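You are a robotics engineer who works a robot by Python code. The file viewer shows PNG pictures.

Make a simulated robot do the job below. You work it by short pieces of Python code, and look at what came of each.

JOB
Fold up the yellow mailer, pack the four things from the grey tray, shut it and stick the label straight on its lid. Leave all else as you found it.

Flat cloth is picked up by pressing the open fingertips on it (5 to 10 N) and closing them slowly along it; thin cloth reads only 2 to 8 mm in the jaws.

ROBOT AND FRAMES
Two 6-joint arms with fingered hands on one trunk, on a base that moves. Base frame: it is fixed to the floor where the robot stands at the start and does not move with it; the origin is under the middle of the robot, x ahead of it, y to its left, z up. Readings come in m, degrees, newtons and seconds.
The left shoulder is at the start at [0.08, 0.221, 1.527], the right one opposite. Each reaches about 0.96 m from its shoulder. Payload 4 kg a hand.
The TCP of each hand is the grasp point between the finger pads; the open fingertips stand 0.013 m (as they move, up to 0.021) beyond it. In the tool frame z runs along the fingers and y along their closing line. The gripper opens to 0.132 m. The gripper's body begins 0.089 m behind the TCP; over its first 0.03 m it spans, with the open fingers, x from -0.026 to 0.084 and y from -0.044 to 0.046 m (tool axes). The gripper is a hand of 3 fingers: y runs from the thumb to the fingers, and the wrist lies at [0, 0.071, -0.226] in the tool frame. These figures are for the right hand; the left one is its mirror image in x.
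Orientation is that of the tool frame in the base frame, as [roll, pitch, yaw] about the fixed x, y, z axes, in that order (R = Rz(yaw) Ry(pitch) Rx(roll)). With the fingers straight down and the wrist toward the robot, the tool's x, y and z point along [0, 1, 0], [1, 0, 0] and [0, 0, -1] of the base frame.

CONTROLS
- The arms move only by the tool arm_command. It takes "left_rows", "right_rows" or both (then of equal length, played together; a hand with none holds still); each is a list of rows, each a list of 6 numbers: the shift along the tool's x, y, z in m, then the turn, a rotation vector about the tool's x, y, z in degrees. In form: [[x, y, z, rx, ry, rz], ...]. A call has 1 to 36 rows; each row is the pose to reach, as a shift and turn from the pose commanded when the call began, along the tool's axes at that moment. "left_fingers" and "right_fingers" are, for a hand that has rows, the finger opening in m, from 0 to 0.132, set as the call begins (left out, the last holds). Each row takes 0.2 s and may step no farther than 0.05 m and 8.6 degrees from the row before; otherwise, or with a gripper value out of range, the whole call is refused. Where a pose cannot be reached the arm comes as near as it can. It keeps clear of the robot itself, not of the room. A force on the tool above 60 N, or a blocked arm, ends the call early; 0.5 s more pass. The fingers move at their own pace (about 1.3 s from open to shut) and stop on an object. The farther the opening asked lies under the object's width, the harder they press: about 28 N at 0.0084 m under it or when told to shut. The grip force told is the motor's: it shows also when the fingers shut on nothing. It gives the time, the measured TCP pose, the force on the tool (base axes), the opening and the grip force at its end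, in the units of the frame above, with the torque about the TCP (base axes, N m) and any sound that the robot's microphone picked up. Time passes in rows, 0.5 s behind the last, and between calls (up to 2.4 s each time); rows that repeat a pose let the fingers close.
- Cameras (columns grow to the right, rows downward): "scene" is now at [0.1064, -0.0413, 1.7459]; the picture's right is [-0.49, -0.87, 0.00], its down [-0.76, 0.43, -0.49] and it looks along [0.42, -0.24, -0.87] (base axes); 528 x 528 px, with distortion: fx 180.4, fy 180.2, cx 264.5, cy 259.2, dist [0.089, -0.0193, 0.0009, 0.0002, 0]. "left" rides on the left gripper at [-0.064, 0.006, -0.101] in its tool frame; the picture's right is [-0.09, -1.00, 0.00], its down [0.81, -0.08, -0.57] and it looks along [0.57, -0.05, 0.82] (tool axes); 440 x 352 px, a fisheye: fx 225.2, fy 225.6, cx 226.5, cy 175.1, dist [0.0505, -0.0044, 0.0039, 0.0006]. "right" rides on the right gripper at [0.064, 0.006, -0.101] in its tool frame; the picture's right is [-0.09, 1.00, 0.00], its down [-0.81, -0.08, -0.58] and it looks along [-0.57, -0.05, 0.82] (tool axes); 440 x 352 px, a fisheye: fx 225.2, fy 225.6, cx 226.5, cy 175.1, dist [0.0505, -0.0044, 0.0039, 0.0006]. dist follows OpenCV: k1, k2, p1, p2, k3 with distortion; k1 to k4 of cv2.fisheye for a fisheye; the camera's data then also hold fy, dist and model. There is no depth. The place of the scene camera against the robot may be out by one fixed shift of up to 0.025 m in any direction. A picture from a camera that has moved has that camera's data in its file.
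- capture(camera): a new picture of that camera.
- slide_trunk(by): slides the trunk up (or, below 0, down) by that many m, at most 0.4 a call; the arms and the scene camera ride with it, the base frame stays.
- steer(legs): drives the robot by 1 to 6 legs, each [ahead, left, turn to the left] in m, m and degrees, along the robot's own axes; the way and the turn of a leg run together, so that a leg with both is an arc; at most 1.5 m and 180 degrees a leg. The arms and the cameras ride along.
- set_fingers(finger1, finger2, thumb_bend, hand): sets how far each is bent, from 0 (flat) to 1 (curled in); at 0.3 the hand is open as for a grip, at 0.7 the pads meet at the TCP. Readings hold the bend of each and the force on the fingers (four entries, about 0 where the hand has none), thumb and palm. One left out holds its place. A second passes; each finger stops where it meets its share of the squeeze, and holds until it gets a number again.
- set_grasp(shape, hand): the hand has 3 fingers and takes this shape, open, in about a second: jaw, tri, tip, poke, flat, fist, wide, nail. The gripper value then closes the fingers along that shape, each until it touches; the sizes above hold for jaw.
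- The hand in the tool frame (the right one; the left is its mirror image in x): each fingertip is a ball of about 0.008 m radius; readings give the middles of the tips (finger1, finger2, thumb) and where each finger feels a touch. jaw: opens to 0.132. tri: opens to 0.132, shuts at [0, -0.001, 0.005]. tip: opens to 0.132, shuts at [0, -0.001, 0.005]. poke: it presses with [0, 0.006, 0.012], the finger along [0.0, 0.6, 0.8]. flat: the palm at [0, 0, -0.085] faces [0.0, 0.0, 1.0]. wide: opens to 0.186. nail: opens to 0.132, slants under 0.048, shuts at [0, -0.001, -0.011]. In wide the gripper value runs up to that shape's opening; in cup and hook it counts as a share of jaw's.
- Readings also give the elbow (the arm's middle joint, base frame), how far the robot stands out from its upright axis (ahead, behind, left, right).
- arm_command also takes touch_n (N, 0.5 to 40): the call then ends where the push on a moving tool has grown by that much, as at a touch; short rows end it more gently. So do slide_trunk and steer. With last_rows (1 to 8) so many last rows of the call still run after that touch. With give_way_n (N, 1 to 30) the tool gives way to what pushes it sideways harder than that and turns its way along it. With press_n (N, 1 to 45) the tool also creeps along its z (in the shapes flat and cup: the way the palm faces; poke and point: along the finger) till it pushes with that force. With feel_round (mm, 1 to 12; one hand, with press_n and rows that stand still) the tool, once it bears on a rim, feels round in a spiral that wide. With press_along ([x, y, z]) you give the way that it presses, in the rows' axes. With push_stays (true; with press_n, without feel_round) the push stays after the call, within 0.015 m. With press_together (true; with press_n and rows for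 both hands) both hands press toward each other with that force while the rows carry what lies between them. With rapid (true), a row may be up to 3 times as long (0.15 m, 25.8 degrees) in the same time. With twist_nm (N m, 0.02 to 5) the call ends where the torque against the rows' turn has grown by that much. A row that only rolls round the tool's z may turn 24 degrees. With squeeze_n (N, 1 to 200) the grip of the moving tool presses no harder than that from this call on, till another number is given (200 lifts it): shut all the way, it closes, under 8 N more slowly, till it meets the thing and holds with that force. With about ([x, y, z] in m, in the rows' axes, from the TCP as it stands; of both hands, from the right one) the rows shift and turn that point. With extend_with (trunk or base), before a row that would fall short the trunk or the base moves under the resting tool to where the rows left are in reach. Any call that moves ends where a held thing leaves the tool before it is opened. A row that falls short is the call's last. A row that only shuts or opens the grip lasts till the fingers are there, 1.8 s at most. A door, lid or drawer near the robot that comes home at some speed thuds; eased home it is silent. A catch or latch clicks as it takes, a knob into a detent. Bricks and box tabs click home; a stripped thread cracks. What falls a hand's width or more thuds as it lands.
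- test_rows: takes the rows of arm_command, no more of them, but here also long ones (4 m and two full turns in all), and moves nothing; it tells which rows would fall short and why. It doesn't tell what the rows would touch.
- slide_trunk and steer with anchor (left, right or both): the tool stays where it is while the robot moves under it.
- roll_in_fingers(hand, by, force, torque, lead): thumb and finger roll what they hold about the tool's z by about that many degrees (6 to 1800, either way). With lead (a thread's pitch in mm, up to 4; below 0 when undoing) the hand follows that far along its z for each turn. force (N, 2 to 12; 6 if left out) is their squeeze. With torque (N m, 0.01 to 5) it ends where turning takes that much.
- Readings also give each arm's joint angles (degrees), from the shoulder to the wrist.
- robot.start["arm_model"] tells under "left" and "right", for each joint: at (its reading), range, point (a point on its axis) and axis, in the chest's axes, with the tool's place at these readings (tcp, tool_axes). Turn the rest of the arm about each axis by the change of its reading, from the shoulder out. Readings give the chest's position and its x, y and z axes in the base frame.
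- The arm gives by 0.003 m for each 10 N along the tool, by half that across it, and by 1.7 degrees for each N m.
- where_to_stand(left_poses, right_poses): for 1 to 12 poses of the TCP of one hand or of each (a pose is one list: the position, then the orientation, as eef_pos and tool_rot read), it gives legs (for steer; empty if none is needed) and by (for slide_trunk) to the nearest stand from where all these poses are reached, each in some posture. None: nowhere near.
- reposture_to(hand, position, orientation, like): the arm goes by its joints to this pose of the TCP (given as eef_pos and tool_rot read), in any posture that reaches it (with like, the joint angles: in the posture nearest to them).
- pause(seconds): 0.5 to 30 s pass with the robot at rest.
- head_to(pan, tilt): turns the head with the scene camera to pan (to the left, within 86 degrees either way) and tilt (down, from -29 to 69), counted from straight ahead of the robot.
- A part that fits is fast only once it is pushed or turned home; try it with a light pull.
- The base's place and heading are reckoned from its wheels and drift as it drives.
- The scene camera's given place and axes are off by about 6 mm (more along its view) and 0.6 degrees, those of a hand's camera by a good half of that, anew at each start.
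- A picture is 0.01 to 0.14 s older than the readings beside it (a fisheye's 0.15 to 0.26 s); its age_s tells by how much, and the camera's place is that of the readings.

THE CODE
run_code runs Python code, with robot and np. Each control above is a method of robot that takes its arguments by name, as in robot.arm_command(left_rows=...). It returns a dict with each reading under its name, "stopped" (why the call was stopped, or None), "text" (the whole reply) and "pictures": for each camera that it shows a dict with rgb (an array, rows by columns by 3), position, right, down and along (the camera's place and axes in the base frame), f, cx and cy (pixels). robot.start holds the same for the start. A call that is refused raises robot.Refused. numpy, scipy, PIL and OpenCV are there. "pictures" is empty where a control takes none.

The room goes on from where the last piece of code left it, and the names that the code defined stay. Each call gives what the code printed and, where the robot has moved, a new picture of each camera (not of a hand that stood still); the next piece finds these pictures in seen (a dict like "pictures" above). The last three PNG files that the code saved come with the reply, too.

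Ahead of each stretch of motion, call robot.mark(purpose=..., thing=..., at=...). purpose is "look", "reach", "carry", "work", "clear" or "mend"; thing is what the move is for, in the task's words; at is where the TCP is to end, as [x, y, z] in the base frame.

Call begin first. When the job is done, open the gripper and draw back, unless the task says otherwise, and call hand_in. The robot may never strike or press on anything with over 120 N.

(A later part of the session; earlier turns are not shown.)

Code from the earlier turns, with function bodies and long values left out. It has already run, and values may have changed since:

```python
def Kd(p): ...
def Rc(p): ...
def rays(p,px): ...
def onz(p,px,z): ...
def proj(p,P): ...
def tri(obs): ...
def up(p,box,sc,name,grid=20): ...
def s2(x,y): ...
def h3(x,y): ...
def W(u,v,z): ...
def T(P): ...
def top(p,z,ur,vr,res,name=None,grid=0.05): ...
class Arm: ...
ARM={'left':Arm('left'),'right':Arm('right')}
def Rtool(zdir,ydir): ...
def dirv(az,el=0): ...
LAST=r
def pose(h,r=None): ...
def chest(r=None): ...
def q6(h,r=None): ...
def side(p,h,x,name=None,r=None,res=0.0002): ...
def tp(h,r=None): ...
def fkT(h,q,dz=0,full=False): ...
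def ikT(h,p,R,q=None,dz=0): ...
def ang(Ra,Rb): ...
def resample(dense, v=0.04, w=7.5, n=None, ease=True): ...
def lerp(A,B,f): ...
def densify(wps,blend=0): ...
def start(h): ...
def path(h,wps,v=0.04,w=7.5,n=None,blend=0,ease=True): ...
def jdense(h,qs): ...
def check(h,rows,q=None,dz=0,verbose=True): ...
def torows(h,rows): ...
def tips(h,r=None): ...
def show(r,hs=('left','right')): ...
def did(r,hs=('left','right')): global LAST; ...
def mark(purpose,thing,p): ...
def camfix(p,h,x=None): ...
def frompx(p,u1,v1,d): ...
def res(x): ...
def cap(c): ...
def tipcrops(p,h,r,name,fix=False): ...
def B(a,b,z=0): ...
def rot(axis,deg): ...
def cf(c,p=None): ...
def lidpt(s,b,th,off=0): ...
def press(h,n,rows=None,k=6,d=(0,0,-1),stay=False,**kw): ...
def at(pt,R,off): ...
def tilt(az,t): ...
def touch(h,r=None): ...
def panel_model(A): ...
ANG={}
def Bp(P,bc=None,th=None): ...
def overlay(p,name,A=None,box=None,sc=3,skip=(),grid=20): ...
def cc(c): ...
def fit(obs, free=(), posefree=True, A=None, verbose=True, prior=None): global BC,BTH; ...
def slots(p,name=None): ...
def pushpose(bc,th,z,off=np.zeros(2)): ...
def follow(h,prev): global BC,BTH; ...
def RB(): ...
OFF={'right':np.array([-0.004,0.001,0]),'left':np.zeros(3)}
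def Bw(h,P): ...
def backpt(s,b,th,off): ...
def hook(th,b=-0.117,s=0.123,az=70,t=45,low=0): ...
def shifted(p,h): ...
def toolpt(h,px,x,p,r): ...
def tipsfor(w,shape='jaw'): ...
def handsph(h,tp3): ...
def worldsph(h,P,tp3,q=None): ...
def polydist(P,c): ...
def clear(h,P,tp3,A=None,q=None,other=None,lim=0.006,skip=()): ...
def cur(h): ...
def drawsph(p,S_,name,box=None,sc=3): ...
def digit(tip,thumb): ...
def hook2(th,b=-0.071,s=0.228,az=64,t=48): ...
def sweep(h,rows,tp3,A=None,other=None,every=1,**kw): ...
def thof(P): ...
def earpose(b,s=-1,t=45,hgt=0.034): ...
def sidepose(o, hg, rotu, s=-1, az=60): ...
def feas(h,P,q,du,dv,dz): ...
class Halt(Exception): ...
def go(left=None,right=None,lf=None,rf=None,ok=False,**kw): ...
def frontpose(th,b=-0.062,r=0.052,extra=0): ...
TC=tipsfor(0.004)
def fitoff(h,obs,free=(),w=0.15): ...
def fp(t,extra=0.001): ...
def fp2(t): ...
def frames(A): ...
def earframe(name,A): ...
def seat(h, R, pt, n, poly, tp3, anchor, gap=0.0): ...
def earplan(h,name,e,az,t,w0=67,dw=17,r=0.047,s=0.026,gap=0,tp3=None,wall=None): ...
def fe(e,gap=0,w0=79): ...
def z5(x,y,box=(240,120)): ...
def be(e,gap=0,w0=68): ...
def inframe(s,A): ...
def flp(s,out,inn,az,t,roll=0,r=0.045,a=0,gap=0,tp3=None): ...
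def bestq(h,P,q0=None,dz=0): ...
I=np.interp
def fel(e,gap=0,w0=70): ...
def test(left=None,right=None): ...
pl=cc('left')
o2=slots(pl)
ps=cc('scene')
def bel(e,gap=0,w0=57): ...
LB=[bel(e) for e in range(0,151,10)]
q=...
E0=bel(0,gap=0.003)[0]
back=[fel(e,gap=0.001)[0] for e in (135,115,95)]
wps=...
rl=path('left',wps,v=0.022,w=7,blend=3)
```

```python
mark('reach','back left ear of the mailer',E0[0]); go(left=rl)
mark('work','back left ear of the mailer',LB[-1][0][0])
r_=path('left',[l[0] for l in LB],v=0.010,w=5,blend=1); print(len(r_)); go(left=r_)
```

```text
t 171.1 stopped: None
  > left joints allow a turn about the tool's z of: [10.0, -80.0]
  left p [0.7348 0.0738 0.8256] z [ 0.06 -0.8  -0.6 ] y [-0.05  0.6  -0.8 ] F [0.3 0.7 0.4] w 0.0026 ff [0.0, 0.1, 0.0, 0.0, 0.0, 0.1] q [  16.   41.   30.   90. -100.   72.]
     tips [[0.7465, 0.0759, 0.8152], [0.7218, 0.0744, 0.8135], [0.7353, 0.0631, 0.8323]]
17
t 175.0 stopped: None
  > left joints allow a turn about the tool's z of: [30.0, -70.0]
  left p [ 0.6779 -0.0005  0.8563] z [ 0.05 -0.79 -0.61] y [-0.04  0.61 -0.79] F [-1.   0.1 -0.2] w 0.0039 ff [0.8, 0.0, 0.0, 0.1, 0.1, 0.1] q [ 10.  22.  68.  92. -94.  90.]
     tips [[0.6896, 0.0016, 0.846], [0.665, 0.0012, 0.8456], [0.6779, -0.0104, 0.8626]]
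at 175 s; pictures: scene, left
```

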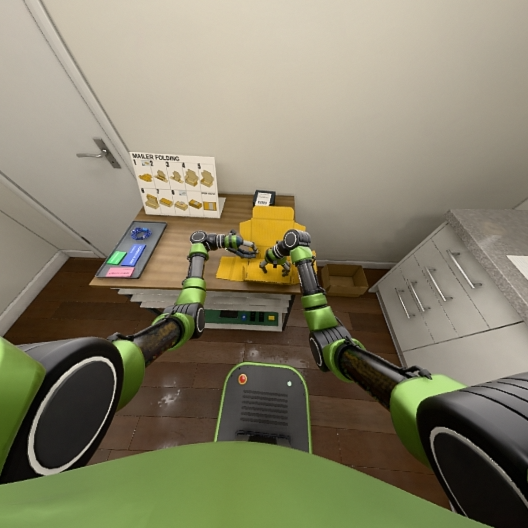

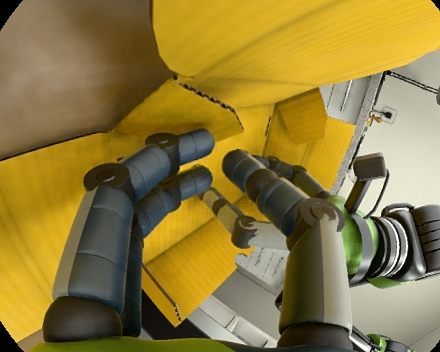

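```python
pr=cc('right'); pl=cc('left')
A=dict(ANG); A.update(bearL=150,back=50)
overlay(shifted(pr,'right'),'r.png',A); overlay(pl,'l.png',A)
```

```text
at 175 s; pictures: r.png, l.png
```

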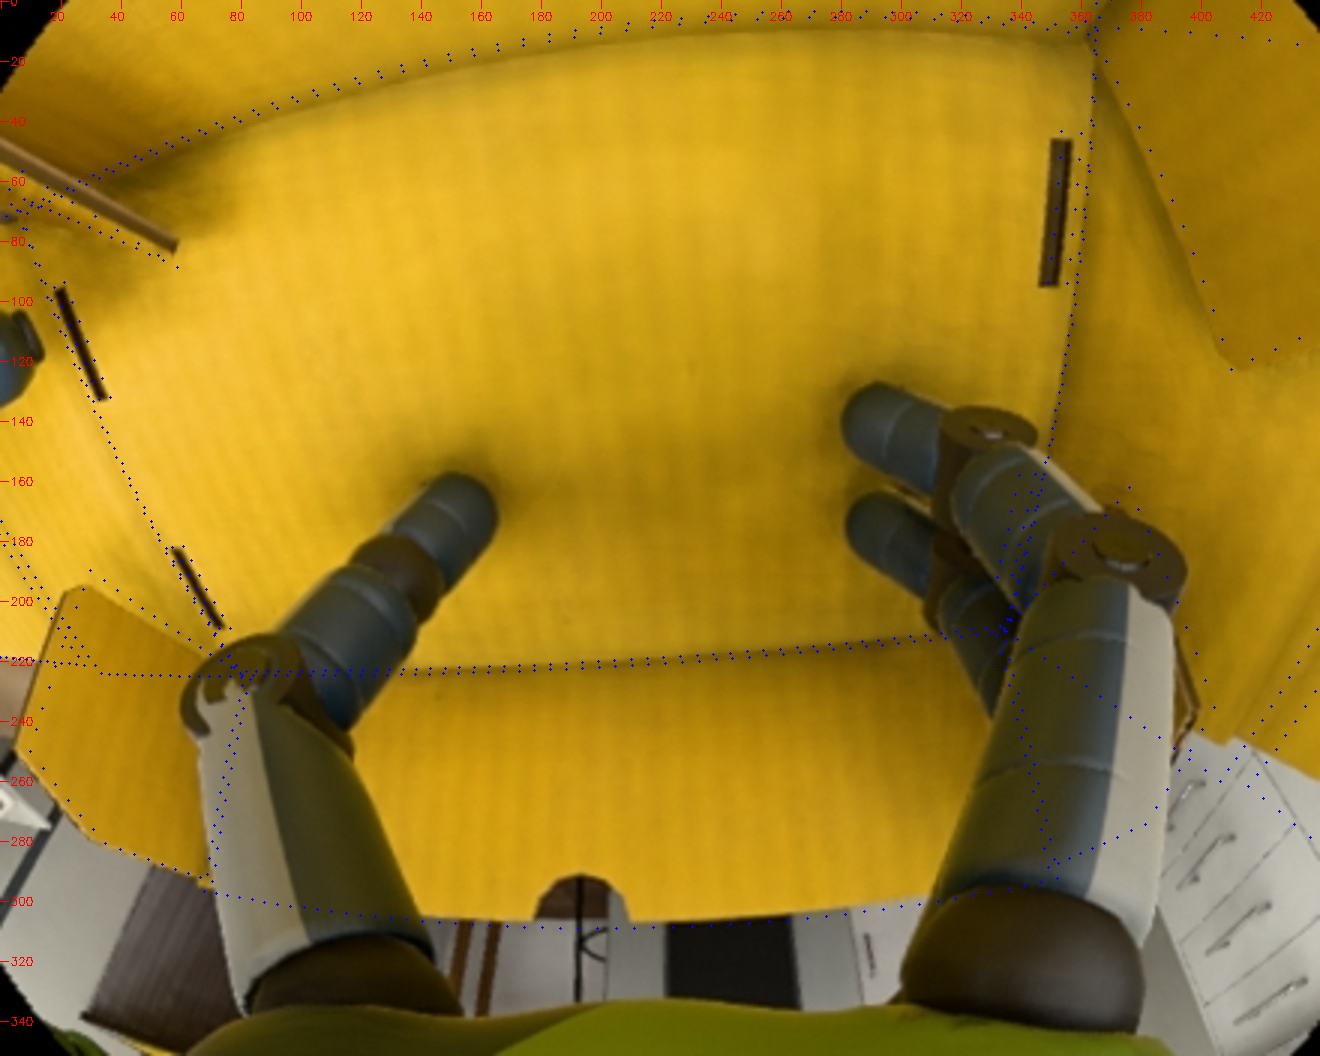

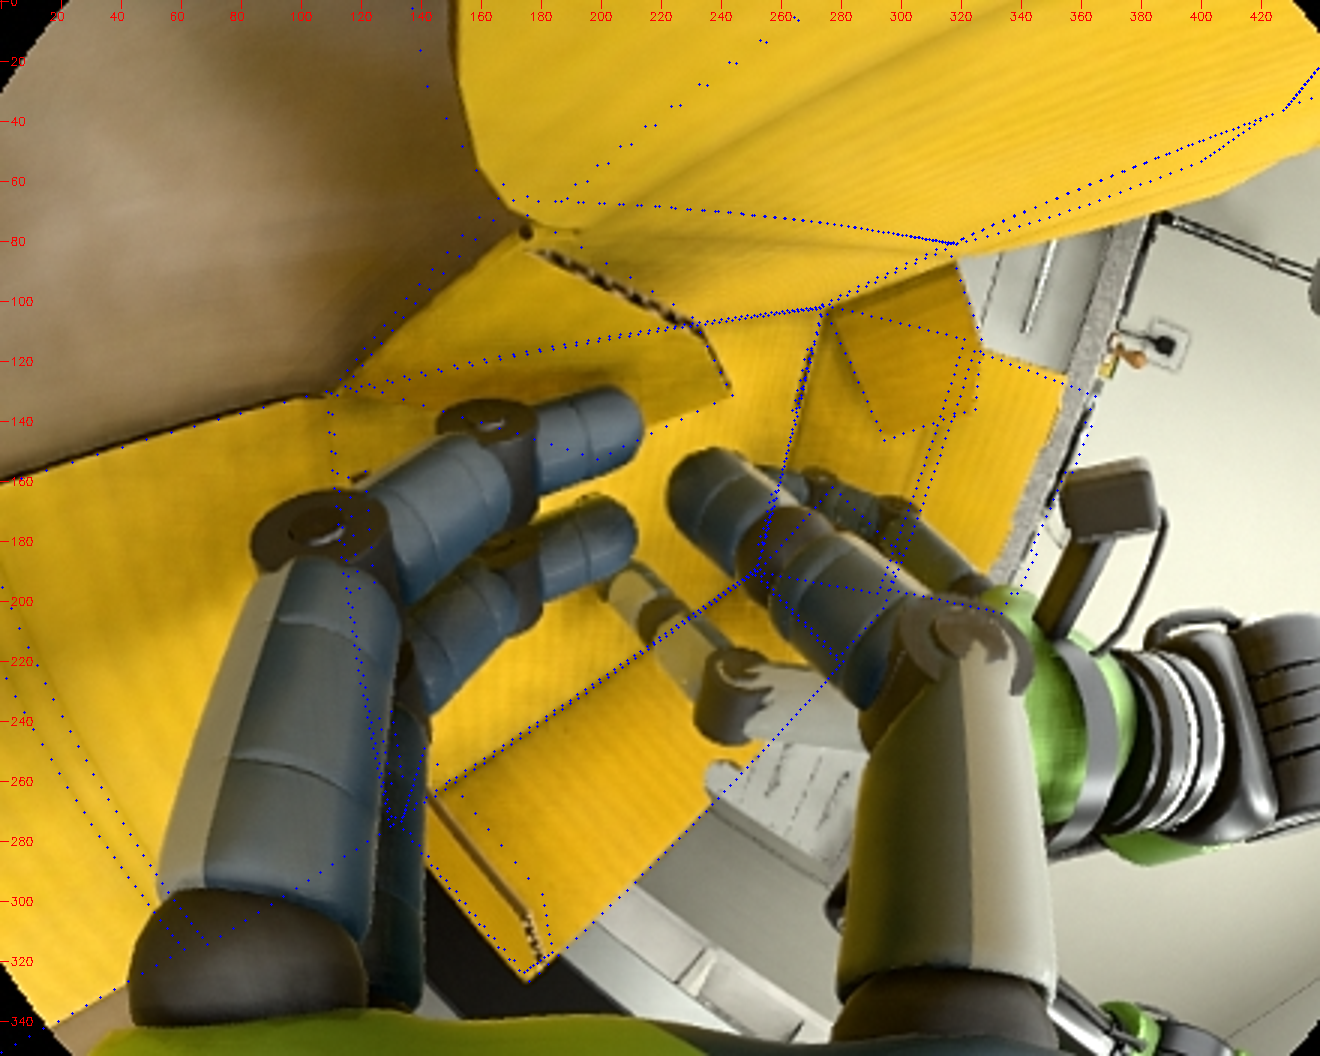

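```python
ANG.update(bearL=82,fearL=80,back=56,outR=48,inR=8)
AU=dict(ANG); AU.update(front=90,back=90,lid=0)
TW=tipsfor(0.186); TS=tipsfor(0.138)
def span(b,hh,pitch,skew,sgn,tp3=TS):
    R=RB()@rot([0,0,1],skew)@Rtool([0,-np.cos(np.radians(pitch)),-np.sin(np.radians(pitch))],[sgn,0,0])
    return at(Bw('left',[0,b,hh]),R,[0,0,tp3[:,2].mean()])
for sgn in (-1,1):
  for pitch in (20,28,36,44):
    for skew in (0,-8*1 if sgn<0 else 8):
        P=span(0.078,0.034,pitch,skew,sgn); q=bestq('left',P)
        c={k:v for k,v in clear('left',P,TS,AU,q,lim=0.008).items() if not k.endswith(('t-front','t-back'))}
        print(sgn,pitch,skew,None if q is None else (q.round(),round(ARM['left'].margin(q))),c)
```

```text
-1 20 0 (array([  12.,    6.,   86., -108.,   63.,   -3.]), 52) {'thm-back': -6, 'f1m-front': -8, 'f2m-front': -5, 'thm-bearL': -7, 'f1m-fearL': -9, 'f2m-fearL': -6, 'cam-inL': -13, 'cam-table': -9}
-1 20 -8 (array([  12.,   11.,   80., -107.,   70.,   -7.]), 45) {'thp-back': 7, 'thm-back': -5, 'f1m-front': -8, 'f2m-front': -5, 'thm-lid': 7, 'thp-wingL': 6, 'thm-wingL': 6, 'thm-bearL': -6, 'f1m-fearL': -8, 'f2m-fearL': -5, 'f2t-fearL': 5, 'cam-inL': -13, 'cam-table': -9}
-1 28 0 (array([  10.,    5.,   92., -118.,   63.,    1.]), 46) {'thm-back': -7, 'f1m-front': -9, 'f2m-front': -5, 'thm-lid': 6, 'thp-wingL': 5, 'thm-wingL': 4, 'thm-bearL': -7, 'f1m-fearL': -8, 'f2m-fearL': -6, 'cam-inL': 5}
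-1 28 -8 (array([  11.,   10.,   86., -115.,   70.,   -4.]), 45) {'thp-back': 4, 'thm-back': -6, 'f1m-front': -8, 'f2m-front': -5, 'thm-lid': 2, 'thp-wingL': -2, 'thm-wingL': -1, 'thp-bearL': 5, 'thm-bearL': -6, 'f1m-fearL': -8, 'f2m-fearL': -6, 'f2t-fearL': 3, 'cam-inL': 5}
-1 36 0 (array([   8.,    5.,   97., -128.,   64.,    5.]), 36) {'thm-back': -8, 'f1m-front': -8, 'f2m-front': -5, 'thm-lid': 2, 'thp-wingL': -1, 'thm-wingL': -3, 'thm-bearL': -9, 'f1m-fearL': -3, 'f2m-fearL': -6}
-1 36 -8 (array([   9.,    9.,   91., -124.,   70.,   -1.]), 40) {'thp-back': 1, 'thm-back': -7, 'f1m-front': -9, 'f2m-front': -5, 'thp-lid': 7, 'thm-lid': -3, 'thp-wingL': -9, 'thm-wingL': -8, 'thp-bearL': 3, 'thm-bearL': -8, 'f1m-fearL': -9, 'f2m-fearL': -6, 'f2t-fearL': 2}
-1 44 0 (array([   5.,    5.,  101.,   42.,  -65., -172.]), 0) {'thm-back': -9, 'f1m-front': -7, 'f2m-front': -6, 'thm-lid': -3, 'thp-wingL': -4, 'thm-wingL': -8, 'thm-bearL': -8, 'f1m-fearL': 2, 'f2m-fearL': -6}
-1 44 -8 (array([   6.,    9.,   96., -133.,   71.,    1.]), 31) {'thp-back': 2, 'thm-back': -7, 'f1m-front': -9, 'f2m-front': -5, 'thp-lid': 2, 'thm-lid': -7, 'thp-wingL': -9, 'thm-wingL': -9, 'palm-wingL': 7, 'thp-bearL': 5, 'thm-bearL': -4, 'f1m-fearL': -5, 'f2m-fearL': -6, 'f2t-fearL': 1}
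1 20 0 None {'f1m-back': -5, 'f2m-back': -8, 'thm-front': -6, 'f2m-lid': -1, 'f2m-wingL': -3, 'f2p-wingL': 4, 'f1m-bearL': -6, 'f2m-bearL': -9, 'thm-fearL': -7}
1 20 8 None {'f1m-back': -5, 'f2m-back': -8, 'thp-front': 7, 'thm-front': -5, 'f2m-lid': 2, 'f2m-wingL': 0, 'f1m-bearL': -6, 'f1t-bearL': 5, 'f2m-bearL': -8, 'thp-fearL': 8, 'thm-fearL': -6}
1 28 0 None {'f1m-back': -5, 'f2m-back': -9, 'thm-front': -7, 'f2m-lid': -5, 'f2m-wingL': -8, 'f2p-wingL': -1, 'f1m-bearL': -6, 'f2m-bearL': -8, 'thm-fearL': -7}
1 28 8 None {'f1m-back': -5, 'f2m-back': -8, 'thp-front': 4, 'thm-front': -6, 'f2m-lid': -1, 'f2m-wingL': -4, 'f2p-wingL': 8, 'f1m-bearL': -6, 'f1t-bearL': 3, 'f2m-bearL': -8, 'thp-fearL': 5, 'thm-fearL': -6}
1 36 0 None {'f1m-back': -5, 'f2m-back': -8, 'thm-front': -8, 'f2m-lid': -8, 'f2m-wingL': -10, 'f2p-wingL': -1, 'f1m-bearL': -6, 'f2m-bearL': -3, 'thm-fearL': -9}
1 36 8 None {'f1m-back': -5, 'f2m-back': -9, 'thp-front': 1, 'thm-front': -7, 'f2m-lid': -4, 'f2m-wingL': -8, 'f2p-wingL': 5, 'f1m-bearL': -6, 'f1t-bearL': 2, 'f2m-bearL': -9, 'thp-fearL': 3, 'thm-fearL': -8}
1 44 0 None {'f1m-back': -6, 'f2m-back': -7, 'thm-front': -9, 'f2m-lid': -10, 'f2p-lid': 6, 'f1m-wingL': 2, 'f1p-wingL': 4, 'f2m-wingL': -10, 'f2p-wingL': -1, 'f1m-bearL': -6, 'f2m-bearL': 2, 'thm-fearL': -8}
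1 44 8 None {'f1m-back': -5, 'f2m-back': -9, 'thp-front': 2, 'thm-front': -7, 'f2m-lid': -8, 'f2m-wingL': -9, 'f2p-wingL': 4, 'f1m-bearL': -6, 'f1t-bearL': 1, 'f2m-bearL': -5, 'thp-fearL': 5, 'thm-fearL': -4}
at 175 s; pictures: none, as the robot has not moved
```

```python
for t,th in ((TS[0],False),(TS[2],True),(TW[0],False),(TW[2],True)): print(digit(t,th).round(4).tolist())
def span(b,hh,pitch,skew,roll=0,tp3=TS):
    R=RB()@rot([0,0,1],skew)@Rtool([0,-np.cos(np.radians(pitch)),-np.sin(np.radians(pitch))],[-1,0,0])@rot([0,0,1],roll)
    return at(Bw('left',[0,b,hh]),R,[0,0,tp3[:,2].mean()])
def j6of(P,du=0,dv=0,dz=0):
    S_=ikT('left',P[0]-[du,dv,0],P[1],'all',dz); S_=[s[0] if isinstance(s,tuple) else s for s in S_]
    S_=[q for q in S_ if abs(q[0])<90]
    if not S_: return None
    q=S_[0].copy()
    if q[4]>0: q[3]+=180; q[4]*=-1; q[5]+=180
    return q.round()
print(span(0.09,0.034,30,0,8)[1][:,1].round(2))
for pitch in (26,34):
  for roll in (0,8):
    for sh in ((0,0,0),(0,0,0.08),(0,0,-0.1),(0,-0.08,0),(0,-0.15,0),(-0.08,0,0)):
        print(pitch,roll,sh,j6of(span(0.094,0.034,pitch,0,roll),*sh))
```

```text
[[0.012, 0.029, -0.0875], [0.012, 0.0602, -0.0497], [0.012, 0.0717, -0.0193], [0.012, 0.0773, 0.0035]]
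[[0.0, -0.031, -0.088], [0.0, -0.0623, -0.0503], [0.0, -0.0778, 0.0025]]
[[0.012, 0.029, -0.0875], [0.012, 0.0648, -0.054], [0.012, 0.0863, -0.0297], [0.012, 0.1013, -0.0116]]
[[0.0, -0.031, -0.088], [0.0, -0.0682, -0.0561], [0.0, -0.1018, -0.0126]]
[-0.99  0.11 -0.12]
26 0 (0, 0, 0) [ 13.   6.  90.  65. -65. 179.]
26 0 (0, 0, 0.08) [ 13.   7.  74.  72. -60. 165.]
26 0 (0, 0, -0.1) [  13.    8.  104.   59.  -72. -165.]
26 0 (0, -0.08, 0) [ 23.   9.  85.  68. -74. 174.]
26 0 (0, -0.15, 0) [ 31.  14.  79.  69. -80. 170.]
26 0 (-0.08, 0, 0) [ 11.  19.  73.  67. -61. 176.]
26 8 (0, 0, 0) [ 13.   6.  88.  71. -65. 169.]
26 8 (0, 0, 0.08) [ 14.   8.  72.  78. -62. 154.]
26 8 (0, 0, -0.1) [ 13.   8. 103.  65. -71. 185.]
26 8 (0, -0.08, 0) [ 24.  10.  83.  74. -75. 165.]
26 8 (0, -0.15, 0) [ 32.  15.  77.  75. -82. 161.]
26 8 (-0.08, 0, 0) [ 12.  19.  71.  73. -62. 165.]
34 0 (0, 0, 0) [ 11.   5.  95.  56. -65. 183.]
34 0 (0, 0, 0.08) [ 11.   6.  81.  62. -58. 170.]
34 0 (0, 0, -0.1) [  11.    9.  108.   51.  -75. -164.]
34 0 (0, -0.08, 0) [ 21.   8.  91.  60. -74. 176.]
34 0 (0, -0.15, 0) [ 29.  13.  85.  62. -80. 171.]
34 0 (-0.08, 0, 0) [  9.  18.  78.  57. -62. 180.]
34 8 (0, 0, 0) [ 12.   6.  93.  62. -65. 172.]
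34 8 (0, 0, 0.08) [ 12.   6.  79.  68. -60. 158.]
34 8 (0, 0, -0.1) [ 11.   8. 107.  57. -74. 187.]
34 8 (0, -0.08, 0) [ 22.   9.  89.  65. -74. 167.]
34 8 (0, -0.15, 0) [ 30.  13.  83.  68. -81. 162.]
34 8 (-0.08, 0, 0) [ 10.  18.  76.  63. -62. 169.]
at 175 s; pictures: none, as the robot has not moved
```

```python
def H2of(psi):
    f=np.radians(psi/2); return np.array([0.006*np.sin(f),0.06375+0.006*np.cos(f)])
def foldpose(psi,hf,w,s=-1,lean=30,a=0.0,rho=0.0095,out=90):
    # fingers on the outer wall at height hf, thumb on the inner wall; returns pose, r
    h='left' if s>0 else 'right'; tp3=tipsfor(w); D=tp3[0,1]-tp3[2,1]
    F=np.array([-rho,hf]); p=np.radians(psi); d=np.array([np.sin(p),np.cos(p)]); n=np.array([-np.cos(p),np.sin(p)])
    o=H2of(psi)+rho*n-F; b_=o@d; r=-b_+np.sqrt(b_*b_-(o@o-D*D)); Th=F+o+r*d
    y2=(F-Th)/D; th=np.degrees(np.arctan2(-y2[1],-y2[0]))
    R=RB()@rot([-s,0,0],th)@Rtool([np.sin(np.radians(lean)),0,-np.cos(np.radians(lean))],[0,s,0])
    return at(Bw(h,[a,s*(0.107-F[0]),F[1]]),R,[0,tp3[0,1],tp3[0,2]]),r,th
AU.update(fearR=90,bearR=90,outR=90,fearL=80,bearL=82)
SP=span(0.092,0.038,30,0); qS=None
DZ=0.08
qS=bestq('left',SP,np.array([12,6,78,66,-59,167.]),DZ); print(qS.round(),clear('left',SP,tipsfor(0.143),AU,lim=0.012))
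SL=worldsph('left',SP,tipsfor(0.143))
q=None
for psi,hf in ((10,.048),(30,.05),(50,.05),(70,.05),(90,.048),(110,.045),(130,.038),(145,.03)):
    P,r,th=foldpose(psi,hf,0.04); A=dict(AU,inR=psi); q=bestq('right',P,q,DZ)
    print(psi,'r %.3f th %.0f'%(r,th),P[0].round(4),None if q is None else (q.round(),round(ARM['right'].margin(q))),clear('right',P,tipsfor(0.04),A,other=SL,lim=0.008))
```

```text
[ 12.   6.  79.  66. -59. 168.] {'thm-back': 0, 'tht-back': 5, 'f1m-front': -2, 'f1t-front': 4, 'f2m-front': 2, 'f2t-front': 4, 'thm-lid': 10, 'thp-wingL': 10, 'thm-wingL': 6, 'thm-bearL': -1, 'tht-bearL': 7, 'f1m-fearL': -2, 'f1t-fearL': 11, 'f2m-fearL': 1, 'f2t-fearL': 4}
10 r 0.034 th 83 [ 0.6082 -0.1891  0.8796] (array([ 13.,   6.,  57., 127., -94.,  56.]), 21) {'f2t-bearR': 8, 'f2m-fearR': 2, 'f2t-fearR': -2, 'f1t-outR': 8, 'f2m-outR': -1, 'f2t-outR': -4, 'thm-inR': 6, 'tht-inR': 2}
30 r 0.034 th 70 [ 0.6085 -0.1823  0.8811] (array([ 13.,   1.,  72., 115., -86.,  59.]), 29) {'f2m-fearR': 3, 'f2t-fearR': -1, 'f1t-outR': 7, 'f2m-outR': 0, 'f2t-outR': -4, 'thm-inR': 6, 'tht-inR': 2}
50 r 0.033 th 57 [ 0.6088 -0.1761  0.879 ] (array([ 11.,  -1.,  83., 102., -79.,  63.]), 36) {'f2m-fearR': 4, 'f2t-fearR': -1, 'f1t-outR': 7, 'f2m-outR': 1, 'f2t-outR': -3, 'thm-inR': 6, 'tht-inR': 2}
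70 r 0.034 th 43 [ 0.609  -0.1704  0.8756] (array([  8.,  -3.,  92.,  88., -74.,  68.]), 41) {'f2m-fearR': 4, 'f2t-fearR': 0, 'f1t-outR': 6, 'f2m-outR': 2, 'f2t-outR': -3, 'thm-inR': 6, 'tht-inR': 2}
90 r 0.035 th 31 [ 0.6092 -0.1661  0.8693] (array([  3.,  -4.,  98.,  74., -71.,  73.]), 44) {'f2m-fearR': 5, 'f2t-fearR': 1, 'f1t-outR': 5, 'f2m-outR': 3, 'f2t-outR': -2, 'thm-inR': 6, 'tht-inR': 2}
110 r 0.039 th 18 [ 0.6093 -0.1625  0.8609] (array([ -3.,  -4., 102.,  59., -69.,  79.]), 45) {'f1t-bearR': 6, 'f2m-fearR': 6, 'f2t-fearR': 2, 'f1m-outR': 7, 'f1t-outR': 3, 'f2m-outR': 3, 'f2t-outR': 0, 'thm-inR': 6, 'tht-inR': 2}
130 r 0.047 th 6 [ 0.6094 -0.1603  0.8481] (array([ -9.,  -3., 103.,  43., -67.,  85.]), 44) {'f1m-bearR': 8, 'f1t-bearR': 5, 'f2m-fearR': 7, 'f2t-fearR': 3, 'f1m-outR': 5, 'f1t-outR': 2, 'f2m-outR': 4, 'f2t-outR': 1, 'thm-inR': 6, 'tht-inR': 2}
145 r 0.059 th -7 [ 0.6095 -0.1594  0.8338] (array([-16.,  -2., 102.,  27., -67.,  91.]), 45) {'f1m-bearR': 5, 'f1t-bearR': 3, 'f2m-fearR': 7, 'f2t-fearR': 5, 'f1m-outR': 3, 'f1t-outR': 1, 'f2m-outR': 4, 'f2t-outR': 2, 'thm-inR': 6, 'tht-inR': 2}
at 175 s; pictures: none, as the robot has not moved
```

```python
back=[bel(e,gap=0.001)[0] for e in (135,115,95)]
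W4=(B(0.03,0.165,0.045),lerp(back[-1],SP,0.3)[1])
rl=path('left',back+[W4],v=0.02,w=7,blend=3); print(len(rl))
sweep('left',rl,TC,other=cur('right'),skip=('bearL',),lim=0.008)
mark('clear','back left ear of the mailer',W4[0]); go(left=rl)
mark('reach','front and back walls of the mailer',SP[0])
did(robot.slide_trunk(by=0.08,anchor='right'))
```

```text
8
left rows 8 err 0.0000 margin 18 jump 5 q end [ 21.  18.  73.  91. -89. 113.]
t 177.2 stopped: None
  > left joints allow a turn about the tool's z of: [40.0, -50.0]
  left p [0.6555 0.0919 0.8475] z [ 0.02 -0.81 -0.59] y [-0.49  0.51 -0.71] F [ 0.2 -0.2 -0.7] w 0.0045 ff [0.0, 0.0, 0.0, 0.0, 0.0, 0.1] q [ 21.  18.  73.  90. -90. 113.]
     tips [[0.6604, 0.0976, 0.8322], [0.6396, 0.0895, 0.8426], [0.6604, 0.083, 0.8533]]
t 179.1 stopped: None
  left p [0.6558 0.0914 0.9258] z [ 0.02 -0.81 -0.59] y [-0.49  0.51 -0.71] F [ 0.3 -0.1 -0.8] w 0.0045 ff [0.1, 0.0, 0.0, 0.0, 0.0, 0.0] q [ 21.  18.  73.  90. -90. 113.]
     tips [[0.6607, 0.097, 0.9105], [0.6399, 0.089, 0.9209], [0.6607, 0.0825, 0.9316]]
  right p [ 0.6035 -0.0977  0.8178] z [-0. -0. -1.] y [-0.04 -1.    0.  ] F [-3.7 -1.6 26.1] w 0.0664 ff [3.8, 10.9, 0.0, 0.0, 11.7, 0.1] q [-17.  16.  81.  38. -84. 108.]
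     tips [[0.6132, -0.1378, 0.8128], [0.5892, -0.1391, 0.8129], [0.6048, -0.0555, 0.8136]]
at 179 s; pictures: scene, left
```

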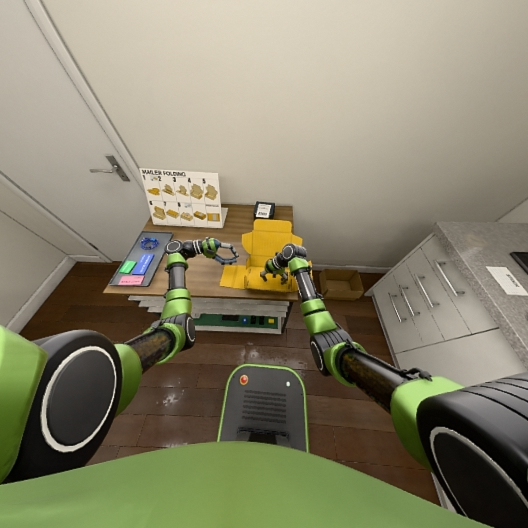

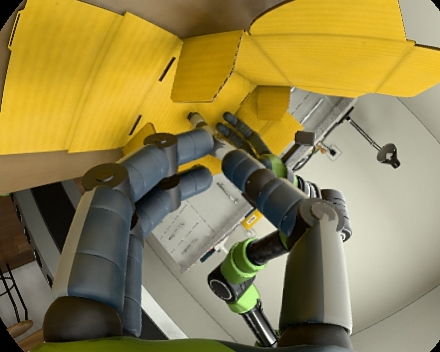

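```python
pl=cc('left'); overlay(pl,'l.png'); o2=slots(pl); print(LAST['text'][:300])
```

```text
slotL1 [0.6559 0.0282 0.802 ] 56
slotL-1 [0.5854 0.0312 0.802 ] 56
clock: 179.1
left_eef_pos: [0.6482, -0.135, 0.9258]
left_tool_rot: [-129.7, -22.4, 179.6]
left_wrist_force: [0.2, -0.2, -0.8]
left_ft_torque: [0.01, 0.01, 0.01]
left_gripper_width: 0.0045
left_finger_force: 0.1
left_shape: wide
left_bend: [0.68, 0.69, 0.69]
left_finger forces: [0.1, 0.0, 0.0, 0.0, 0
at 179 s; pictures: l.png
```

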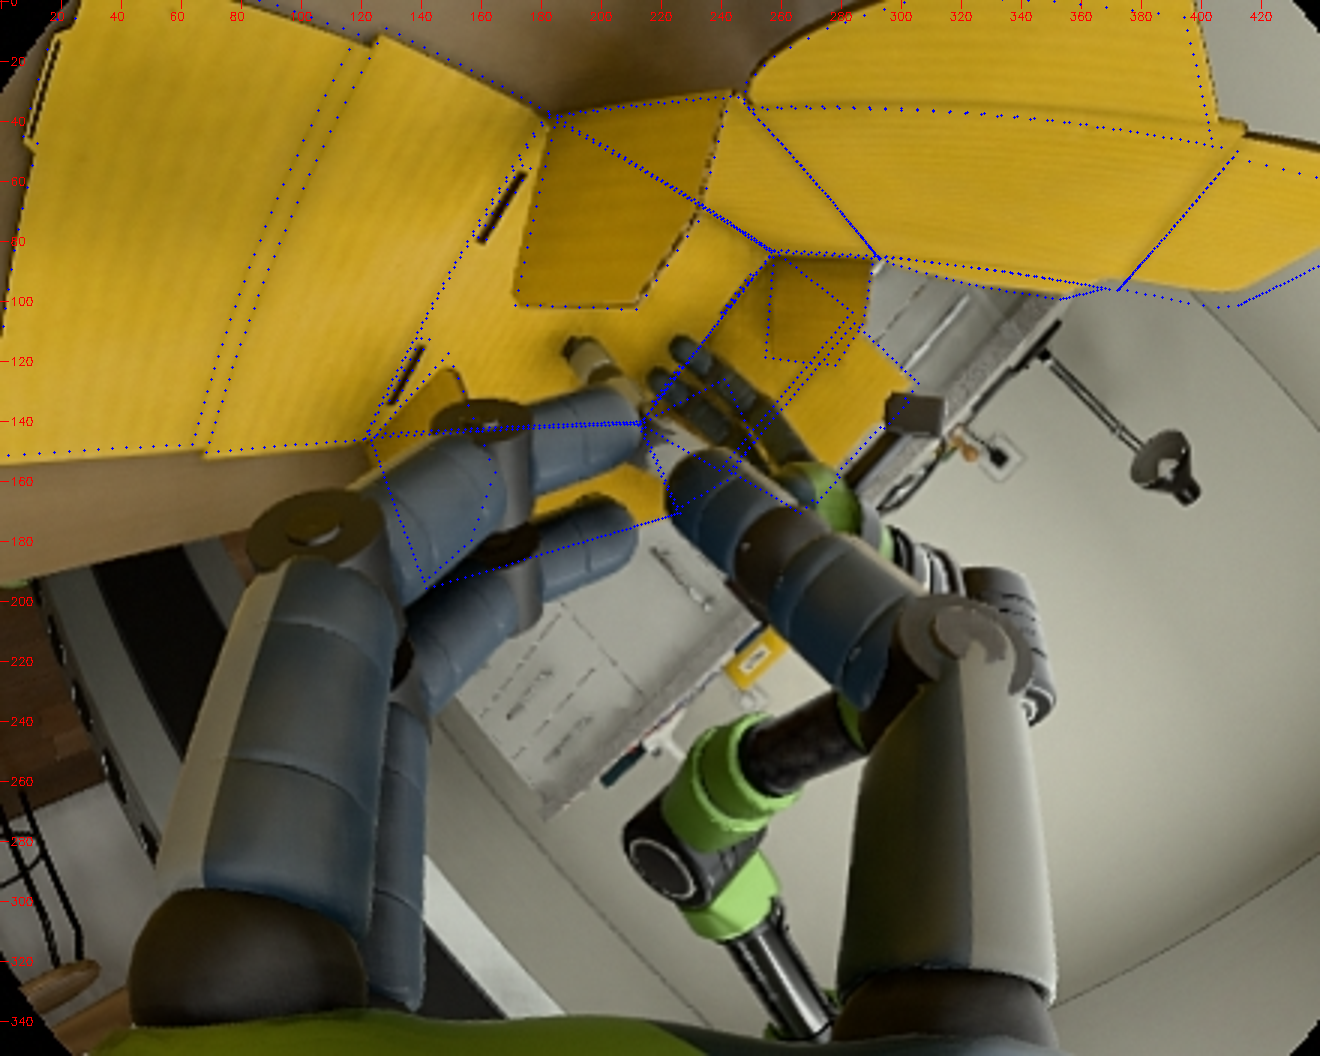

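```python
fit(o2+[(pl,'outL',1,h3(380,34)),(pl,'outL',2,h3(205,458)),(pl,'back',0,h3(553,120)),(pl,'back',3,h3(737,92)),(pl,'back',2,h3(876,256)),(pl,'bearL',1,h3(514,303)),(pl,'bearL',2,h3(636,309)),(pl,'fearL',1,h3(449,366)),(pl,'lid',3,h3(1243,137))],('back','bearL','fearL'),posefree=0.3)
SP=span(0.092,0.038,30,0); zt=SP[1][:,2]
SO=(SP[0]+RB()@[0.005,0,-0.005]+zt*0.004,SP[1])
PRE=(SO[0]+RB()@[0,0.032,0.012],SP[1])
p0,R0=tp('left')
rl=path('left',[(p0+[-0.02,0.012,-0.02],lerp((p0,R0),SP,0.55)[1]),(PRE[0]+[0,0.025,0.02],lerp((p0,R0),SP,0.95)[1]),PRE,SO],v=0.016,w=7,blend=3); print(len(rl))
sweep('left',rl,TW,other=cur('right'),lim=0.008); test(left=rl); print(SO[0],SP[0])
```

```text
BC [ 0.6181 -0.0716] th -2.06 {'back': 54.7, 'lid': 1, 'wingR': 0, 'flap': 0, 'front': 68, 'fearR': 84, 'bearR': 84, 'outR': 48, 'inR': 8, 'fearL': 80.6, 'bearL': 80.5} res [ 0.  -0.8  0.5 -1.   0.3 -0.1  0.4 -0.4 -2.2  0.2 -0.5  1.1  1.3  0.1 -0.3  1.4 -0.2 -0.3 -0.1 -3.1 -2.  -0.4]
14
left rows 14 err 0.0000 margin 5 jump 6 q end [ 11.   7.  77.  67. -58. 167.]
    10 {'tht-wingL': 8}
    11 {'f1m-front': 6, 'f1t-front': 4, 'thm-wingL': 5, 'tht-wingL': 4, 'f1m-fearL': 8, 'f1t-fearL': 6}
    12 {'thm-back': 0, 'tht-back': 1, 'f1m-front': -6, 'f1t-front': -1, 'thm-lid': 7, 'tht-lid': 7, 'thm-wingL': 2, 'tht-wingL': 3, 'thm-bearL': 0, 'tht-bearL': 0, 'f1m-fearL': -6, 'f1t-fearL': -2}
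    13 {'thm-back': -4, 'tht-back': 1, 'f1m-front': -9, 'f1t-front': 0, 'f2m-front': 4, 'thm-lid': 3, 'tht-lid': 5, 'thm-wingL': 1, 'tht-wingL': 4, 'thm-bearL': -4, 'tht-bearL': 0, 'f1m-fearL': -10, 'f1t-fearL': 2, 'f2m-fearL': 4, 'f2t-fearL': 7, 'cam-inL': 6}
every row is in reach
left fingertips at the last pose, as now bent (base frame): [[0.587, -0.187, 0.823], [0.584, -0.199, 0.844], [0.606, -0.2, 0.834]]
[0.6264 0.0195 0.8346] [0.6215 0.0231 0.8416]
at 179 s; pictures: scene
```

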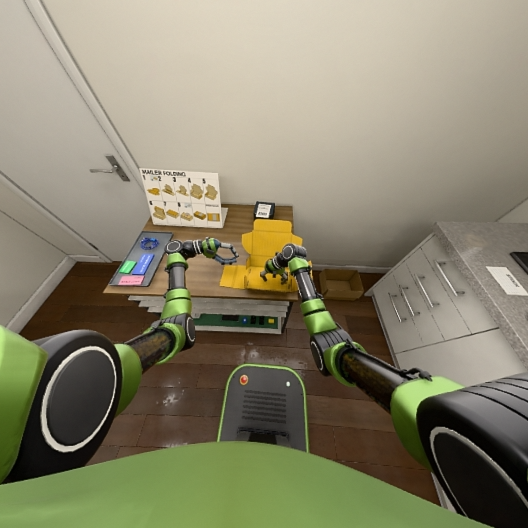

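```python
SO=(SP[0]+RB()@[0.003,0,-0.004]+zt*0.003,SP[1])
PRE=(SO[0]+RB()@[0,0.018,0.003],SP[1])
rl=path('left',[(p0+[-0.02,0.012,-0.02],lerp((p0,R0),SP,0.55)[1]),(PRE[0]+[0,0.035,0.02],lerp((p0,R0),SP,0.95)[1]),PRE],v=0.018,w=7,blend=3); print(len(rl))
sweep('left',rl,TW,other=cur('right'),lim=0.008)
go(left=rl,lf=0.186)
```

```text
12
left rows 12 err 0.0000 margin 5 jump 6 q end [ 14.   7.  78.  67. -60. 167.]
    10 {'thm-wingL': 8, 'tht-wingL': 6}
    11 {'f1m-front': 5, 'f1t-front': 4, 'thm-wingL': 6, 'tht-wingL': 6, 'f1m-fearL': 6, 'f1t-fearL': 5}
t 182.1 stopped: None
  > left joints allow a turn about the tool's z of: [100.0, 0.0]
  left p [0.6244 0.0387 0.8406] z [-0.03 -0.87 -0.5 ] y [-1.    0.04 -0.  ] F [-0.2 -0.3  0.9] w 0.1844 ff [0.1, 0.0, 0.0, 0.0, 0.0, 0.0] q [ 14.   7.  78.  67. -60. 166.]
     tips [[0.5222, 0.059, 0.8362], [0.5224, 0.0473, 0.8576], [0.7262, 0.0472, 0.8479]]
at 182 s; pictures: scene, left
```

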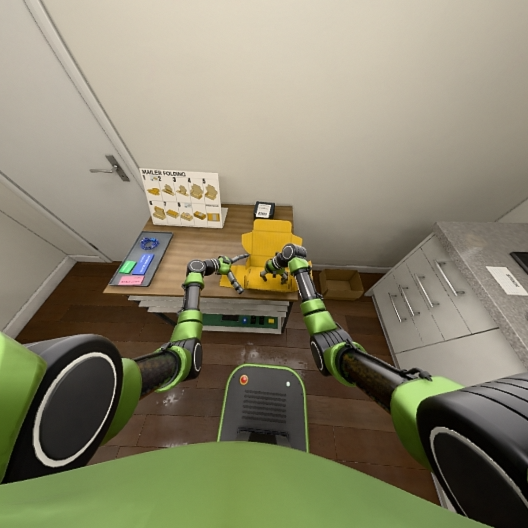

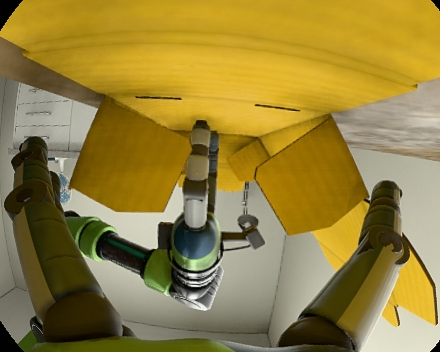

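```python
pl=cc('left'); ps=cc('scene'); overlay(pl,'l.png'); up(ps,(200,210,320,310),9,'s.png')
print(LAST['left_fingertips'], clear('left',tp('left'),np.array(LAST['left_fingertips']),lim=0.02))
```

```text
[[-0.0118, 0.1029, -0.0124], [0.0125, 0.1022, -0.013], [-0.0001, -0.1014, -0.014]] {'thm-back': 12, 'tht-back': 9, 'f1m-front': 20, 'f1t-front': 20, 'f2m-front': 6, 'f2t-front': 6, 'thm-lid': 19, 'tht-lid': 17, 'thm-wingL': 6, 'tht-wingL': 5, 'thm-bearL': 13, 'tht-bearL': 10, 'f2m-fearL': 8, 'f2t-fearL': 6, 'cam-inL': 12, 'cam-table': 16}
at 182 s; pictures: l.png, s.png
```

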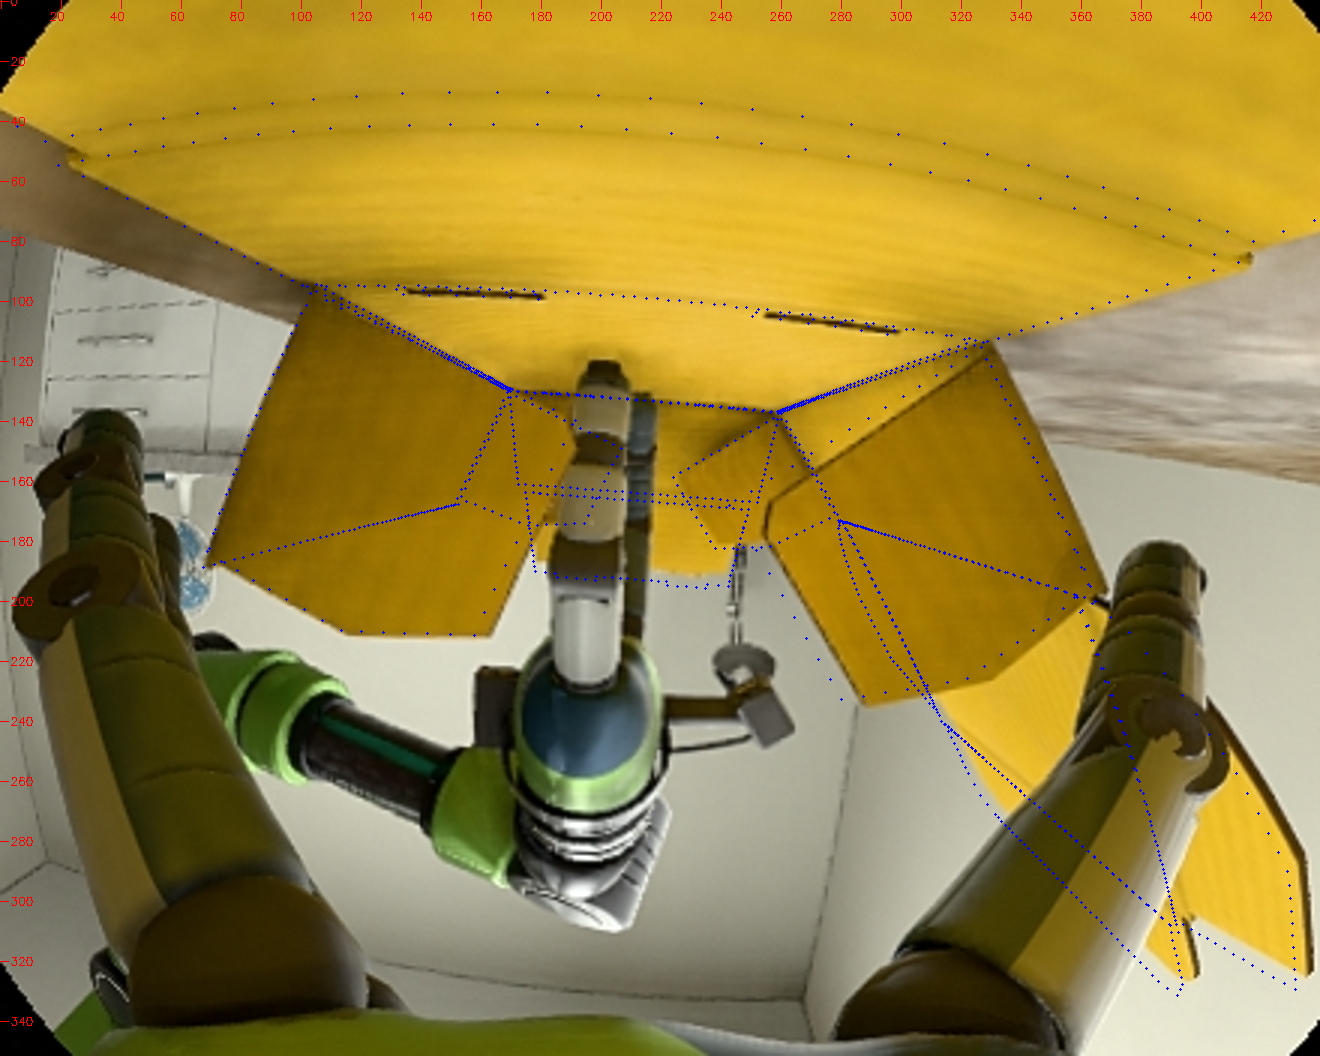

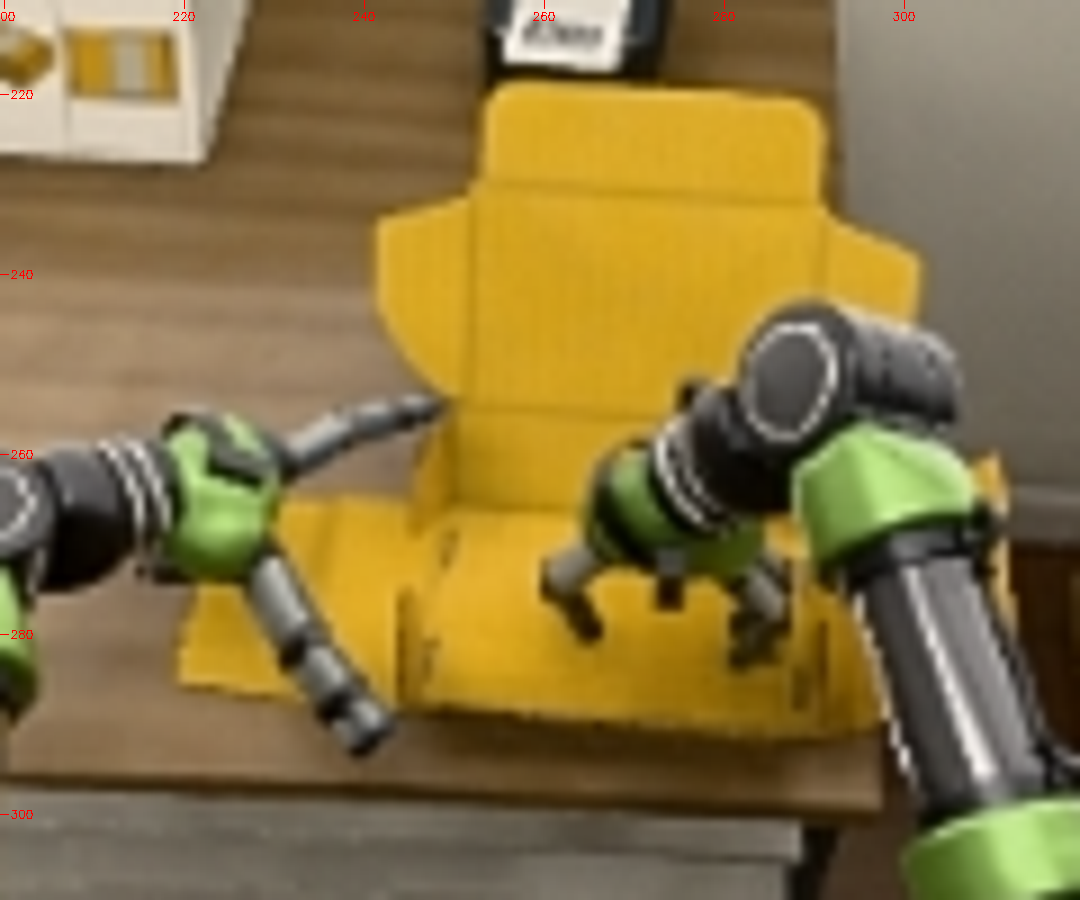

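```python
SO=(SP[0]+RB()@[0.004,0,-0.004]+zt*0.003,SP[1])
go(left=path('left',[(SO[0]+[0,0.008,0],SO[1]),SO],n=3))
mark('work','front and back walls of the mailer',SP[0])
SPc=(SP[0]+[0,0,-0.001],SP[1])
go(left=path('left',[SPc],n=4)+[SPc]*3,lf=0.125,squeeze_n=8)
```

```text
t 183.4 stopped: None
  > left joints allow a turn about the tool's z of: [100.0, 0.0]
  left p [0.6244 0.0217 0.8366] z [-0.03 -0.87 -0.5 ] y [-1.    0.03 -0.  ] F [-0.3  1.8 -0.1] w 0.1855 ff [0.0, 1.2, 0.0, 0.1, 0.5, 0.1] q [ 11.   7.  77.  68. -58. 167.]
     tips [[0.5222, 0.0418, 0.8322], [0.5224, 0.0302, 0.8536], [0.7286, 0.0314, 0.8448]]
t 185.5 stopped: None
  > left joints allow a turn about the tool's z of: [100.0, 0.0]
  left p [0.6236 0.02   0.8404] z [-0.03 -0.86 -0.5 ] y [-1.    0.03  0.01] F [0.  1.4 0.4] w 0.1681 ff [0.9, 0.2, 0.0, 0.1, 1.2, 0.1] q [ 11.   6.  79.  66. -58. 168.]
     tips [[0.5401, 0.0298, 0.8317], [0.5282, 0.0242, 0.8549], [0.7166, 0.024, 0.8438]]
at 186 s; pictures: scene, left
```

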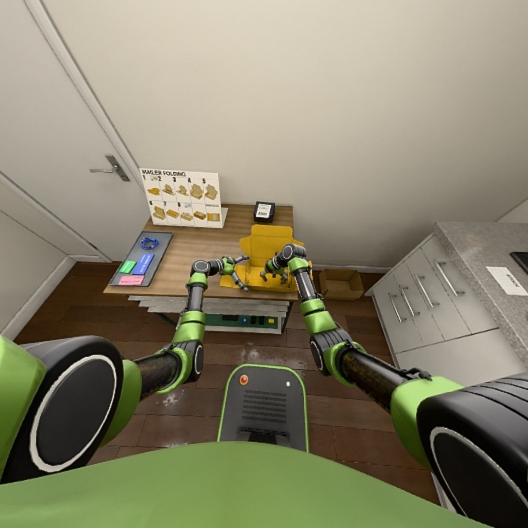

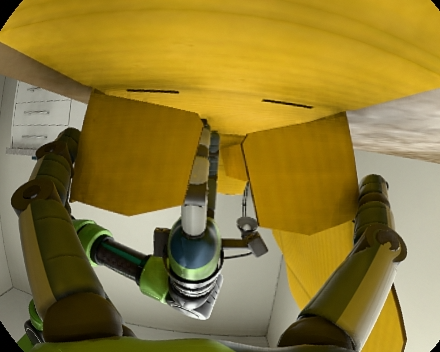

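```python
pl=cc('left'); pr=cc('right'); ps=cc('scene'); overlay(pl,'l.png',dict(AU,outR=48)); overlay(shifted(pr,'right'),'r.png',dict(AU,outR=48)); up(ps,(200,210,320,310),9,'s.png')
print(LAST['text'])
```

```text
clock: 185.5
left_eef_pos: [0.5938, -0.1914, 0.8404]
left_tool_rot: [179.3, -59.7, -110.9]
left_wrist_force: [0.5, 1.3, 0.4]
left_mean force: [0.81, 0.95, 0.49]
left_ft_torque: [-0.03, 0.01, 0.0]
left_gripper_width: 0.1681
left_finger_force: 7.6
left_shape: wide
left_bend: [0.22, 0.09, 0.31]
left_finger forces: [0.9, 0.2, 0.0, 0.1, 1.2, 0.1]
left_fingertips: [[-0.0116, 0.0837, -0.0016], [0.0114, 0.0955, -0.0081], [-0.0001, -0.0928, -0.008]]
left_touch: [[-0.0101, 0.075, -0.0075], -, [0.0036, -0.0817, -0.0155]]
left_joint angles: [11.3, 6.2, 0.0, 78.8, 66.1, -58.0, 168.4]
left_elbow: [0.2677, 0.0734, 1.0204]
right_eef_pos: [0.536, -0.2936, 0.818]
right_tool_rot: [179.6, -0.2, -21.8]
right_wrist_force: [-3.6, 0.9, 24.6]
right_mean force: [-3.63, 0.83, 25.07]
right_still pressing with: 25
right_ft_torque: [0.1, 0.16, 0.06]
right_gripper_width: 0.0645
right_finger_force: 0.0
right_shape: jaw
right_bend: [0.5, 0.51, 0.5]
right_finger forces: [4.1, 8.8, 0.1, 0.0, 12.1, 0.1]
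right_fingertips: [[0.0128, 0.0408, 0.0051], [-0.0119, 0.0401, 0.0052], [0.0, -0.0423, 0.0043]]
right_touch: [[0.0099, 0.0417, 0.0142], [-0.0135, 0.0411, 0.0137], [-0.0012, -0.0455, 0.0146]]
right_joint angles: [-17.0, 15.7, 0.0, 81.3, 37.6, -84.4, 107.8]
right_elbow: [0.1649, -0.3309, 1.0408]
left joints allow a turn about the tool's z of: [100.0, 0.0]
trunk travel left (down, up): [-0.643, 0.197]
robot x, y, heading: [0.0369, -0.0821, -21.9]
stands out: [0.664, 0.29, 0.369, 0.309]
chest position: [0.035, -0.0851, 1.3891]
chest axes: [[0.9305, -0.3663, 0.0003], [0.3663, 0.9305, -0.0007], [0.0, 0.0007, 1.0]]
head pan, tilt: [4.9, 55.0]
at 187 s; pictures: l.png, r.png, s.png
```

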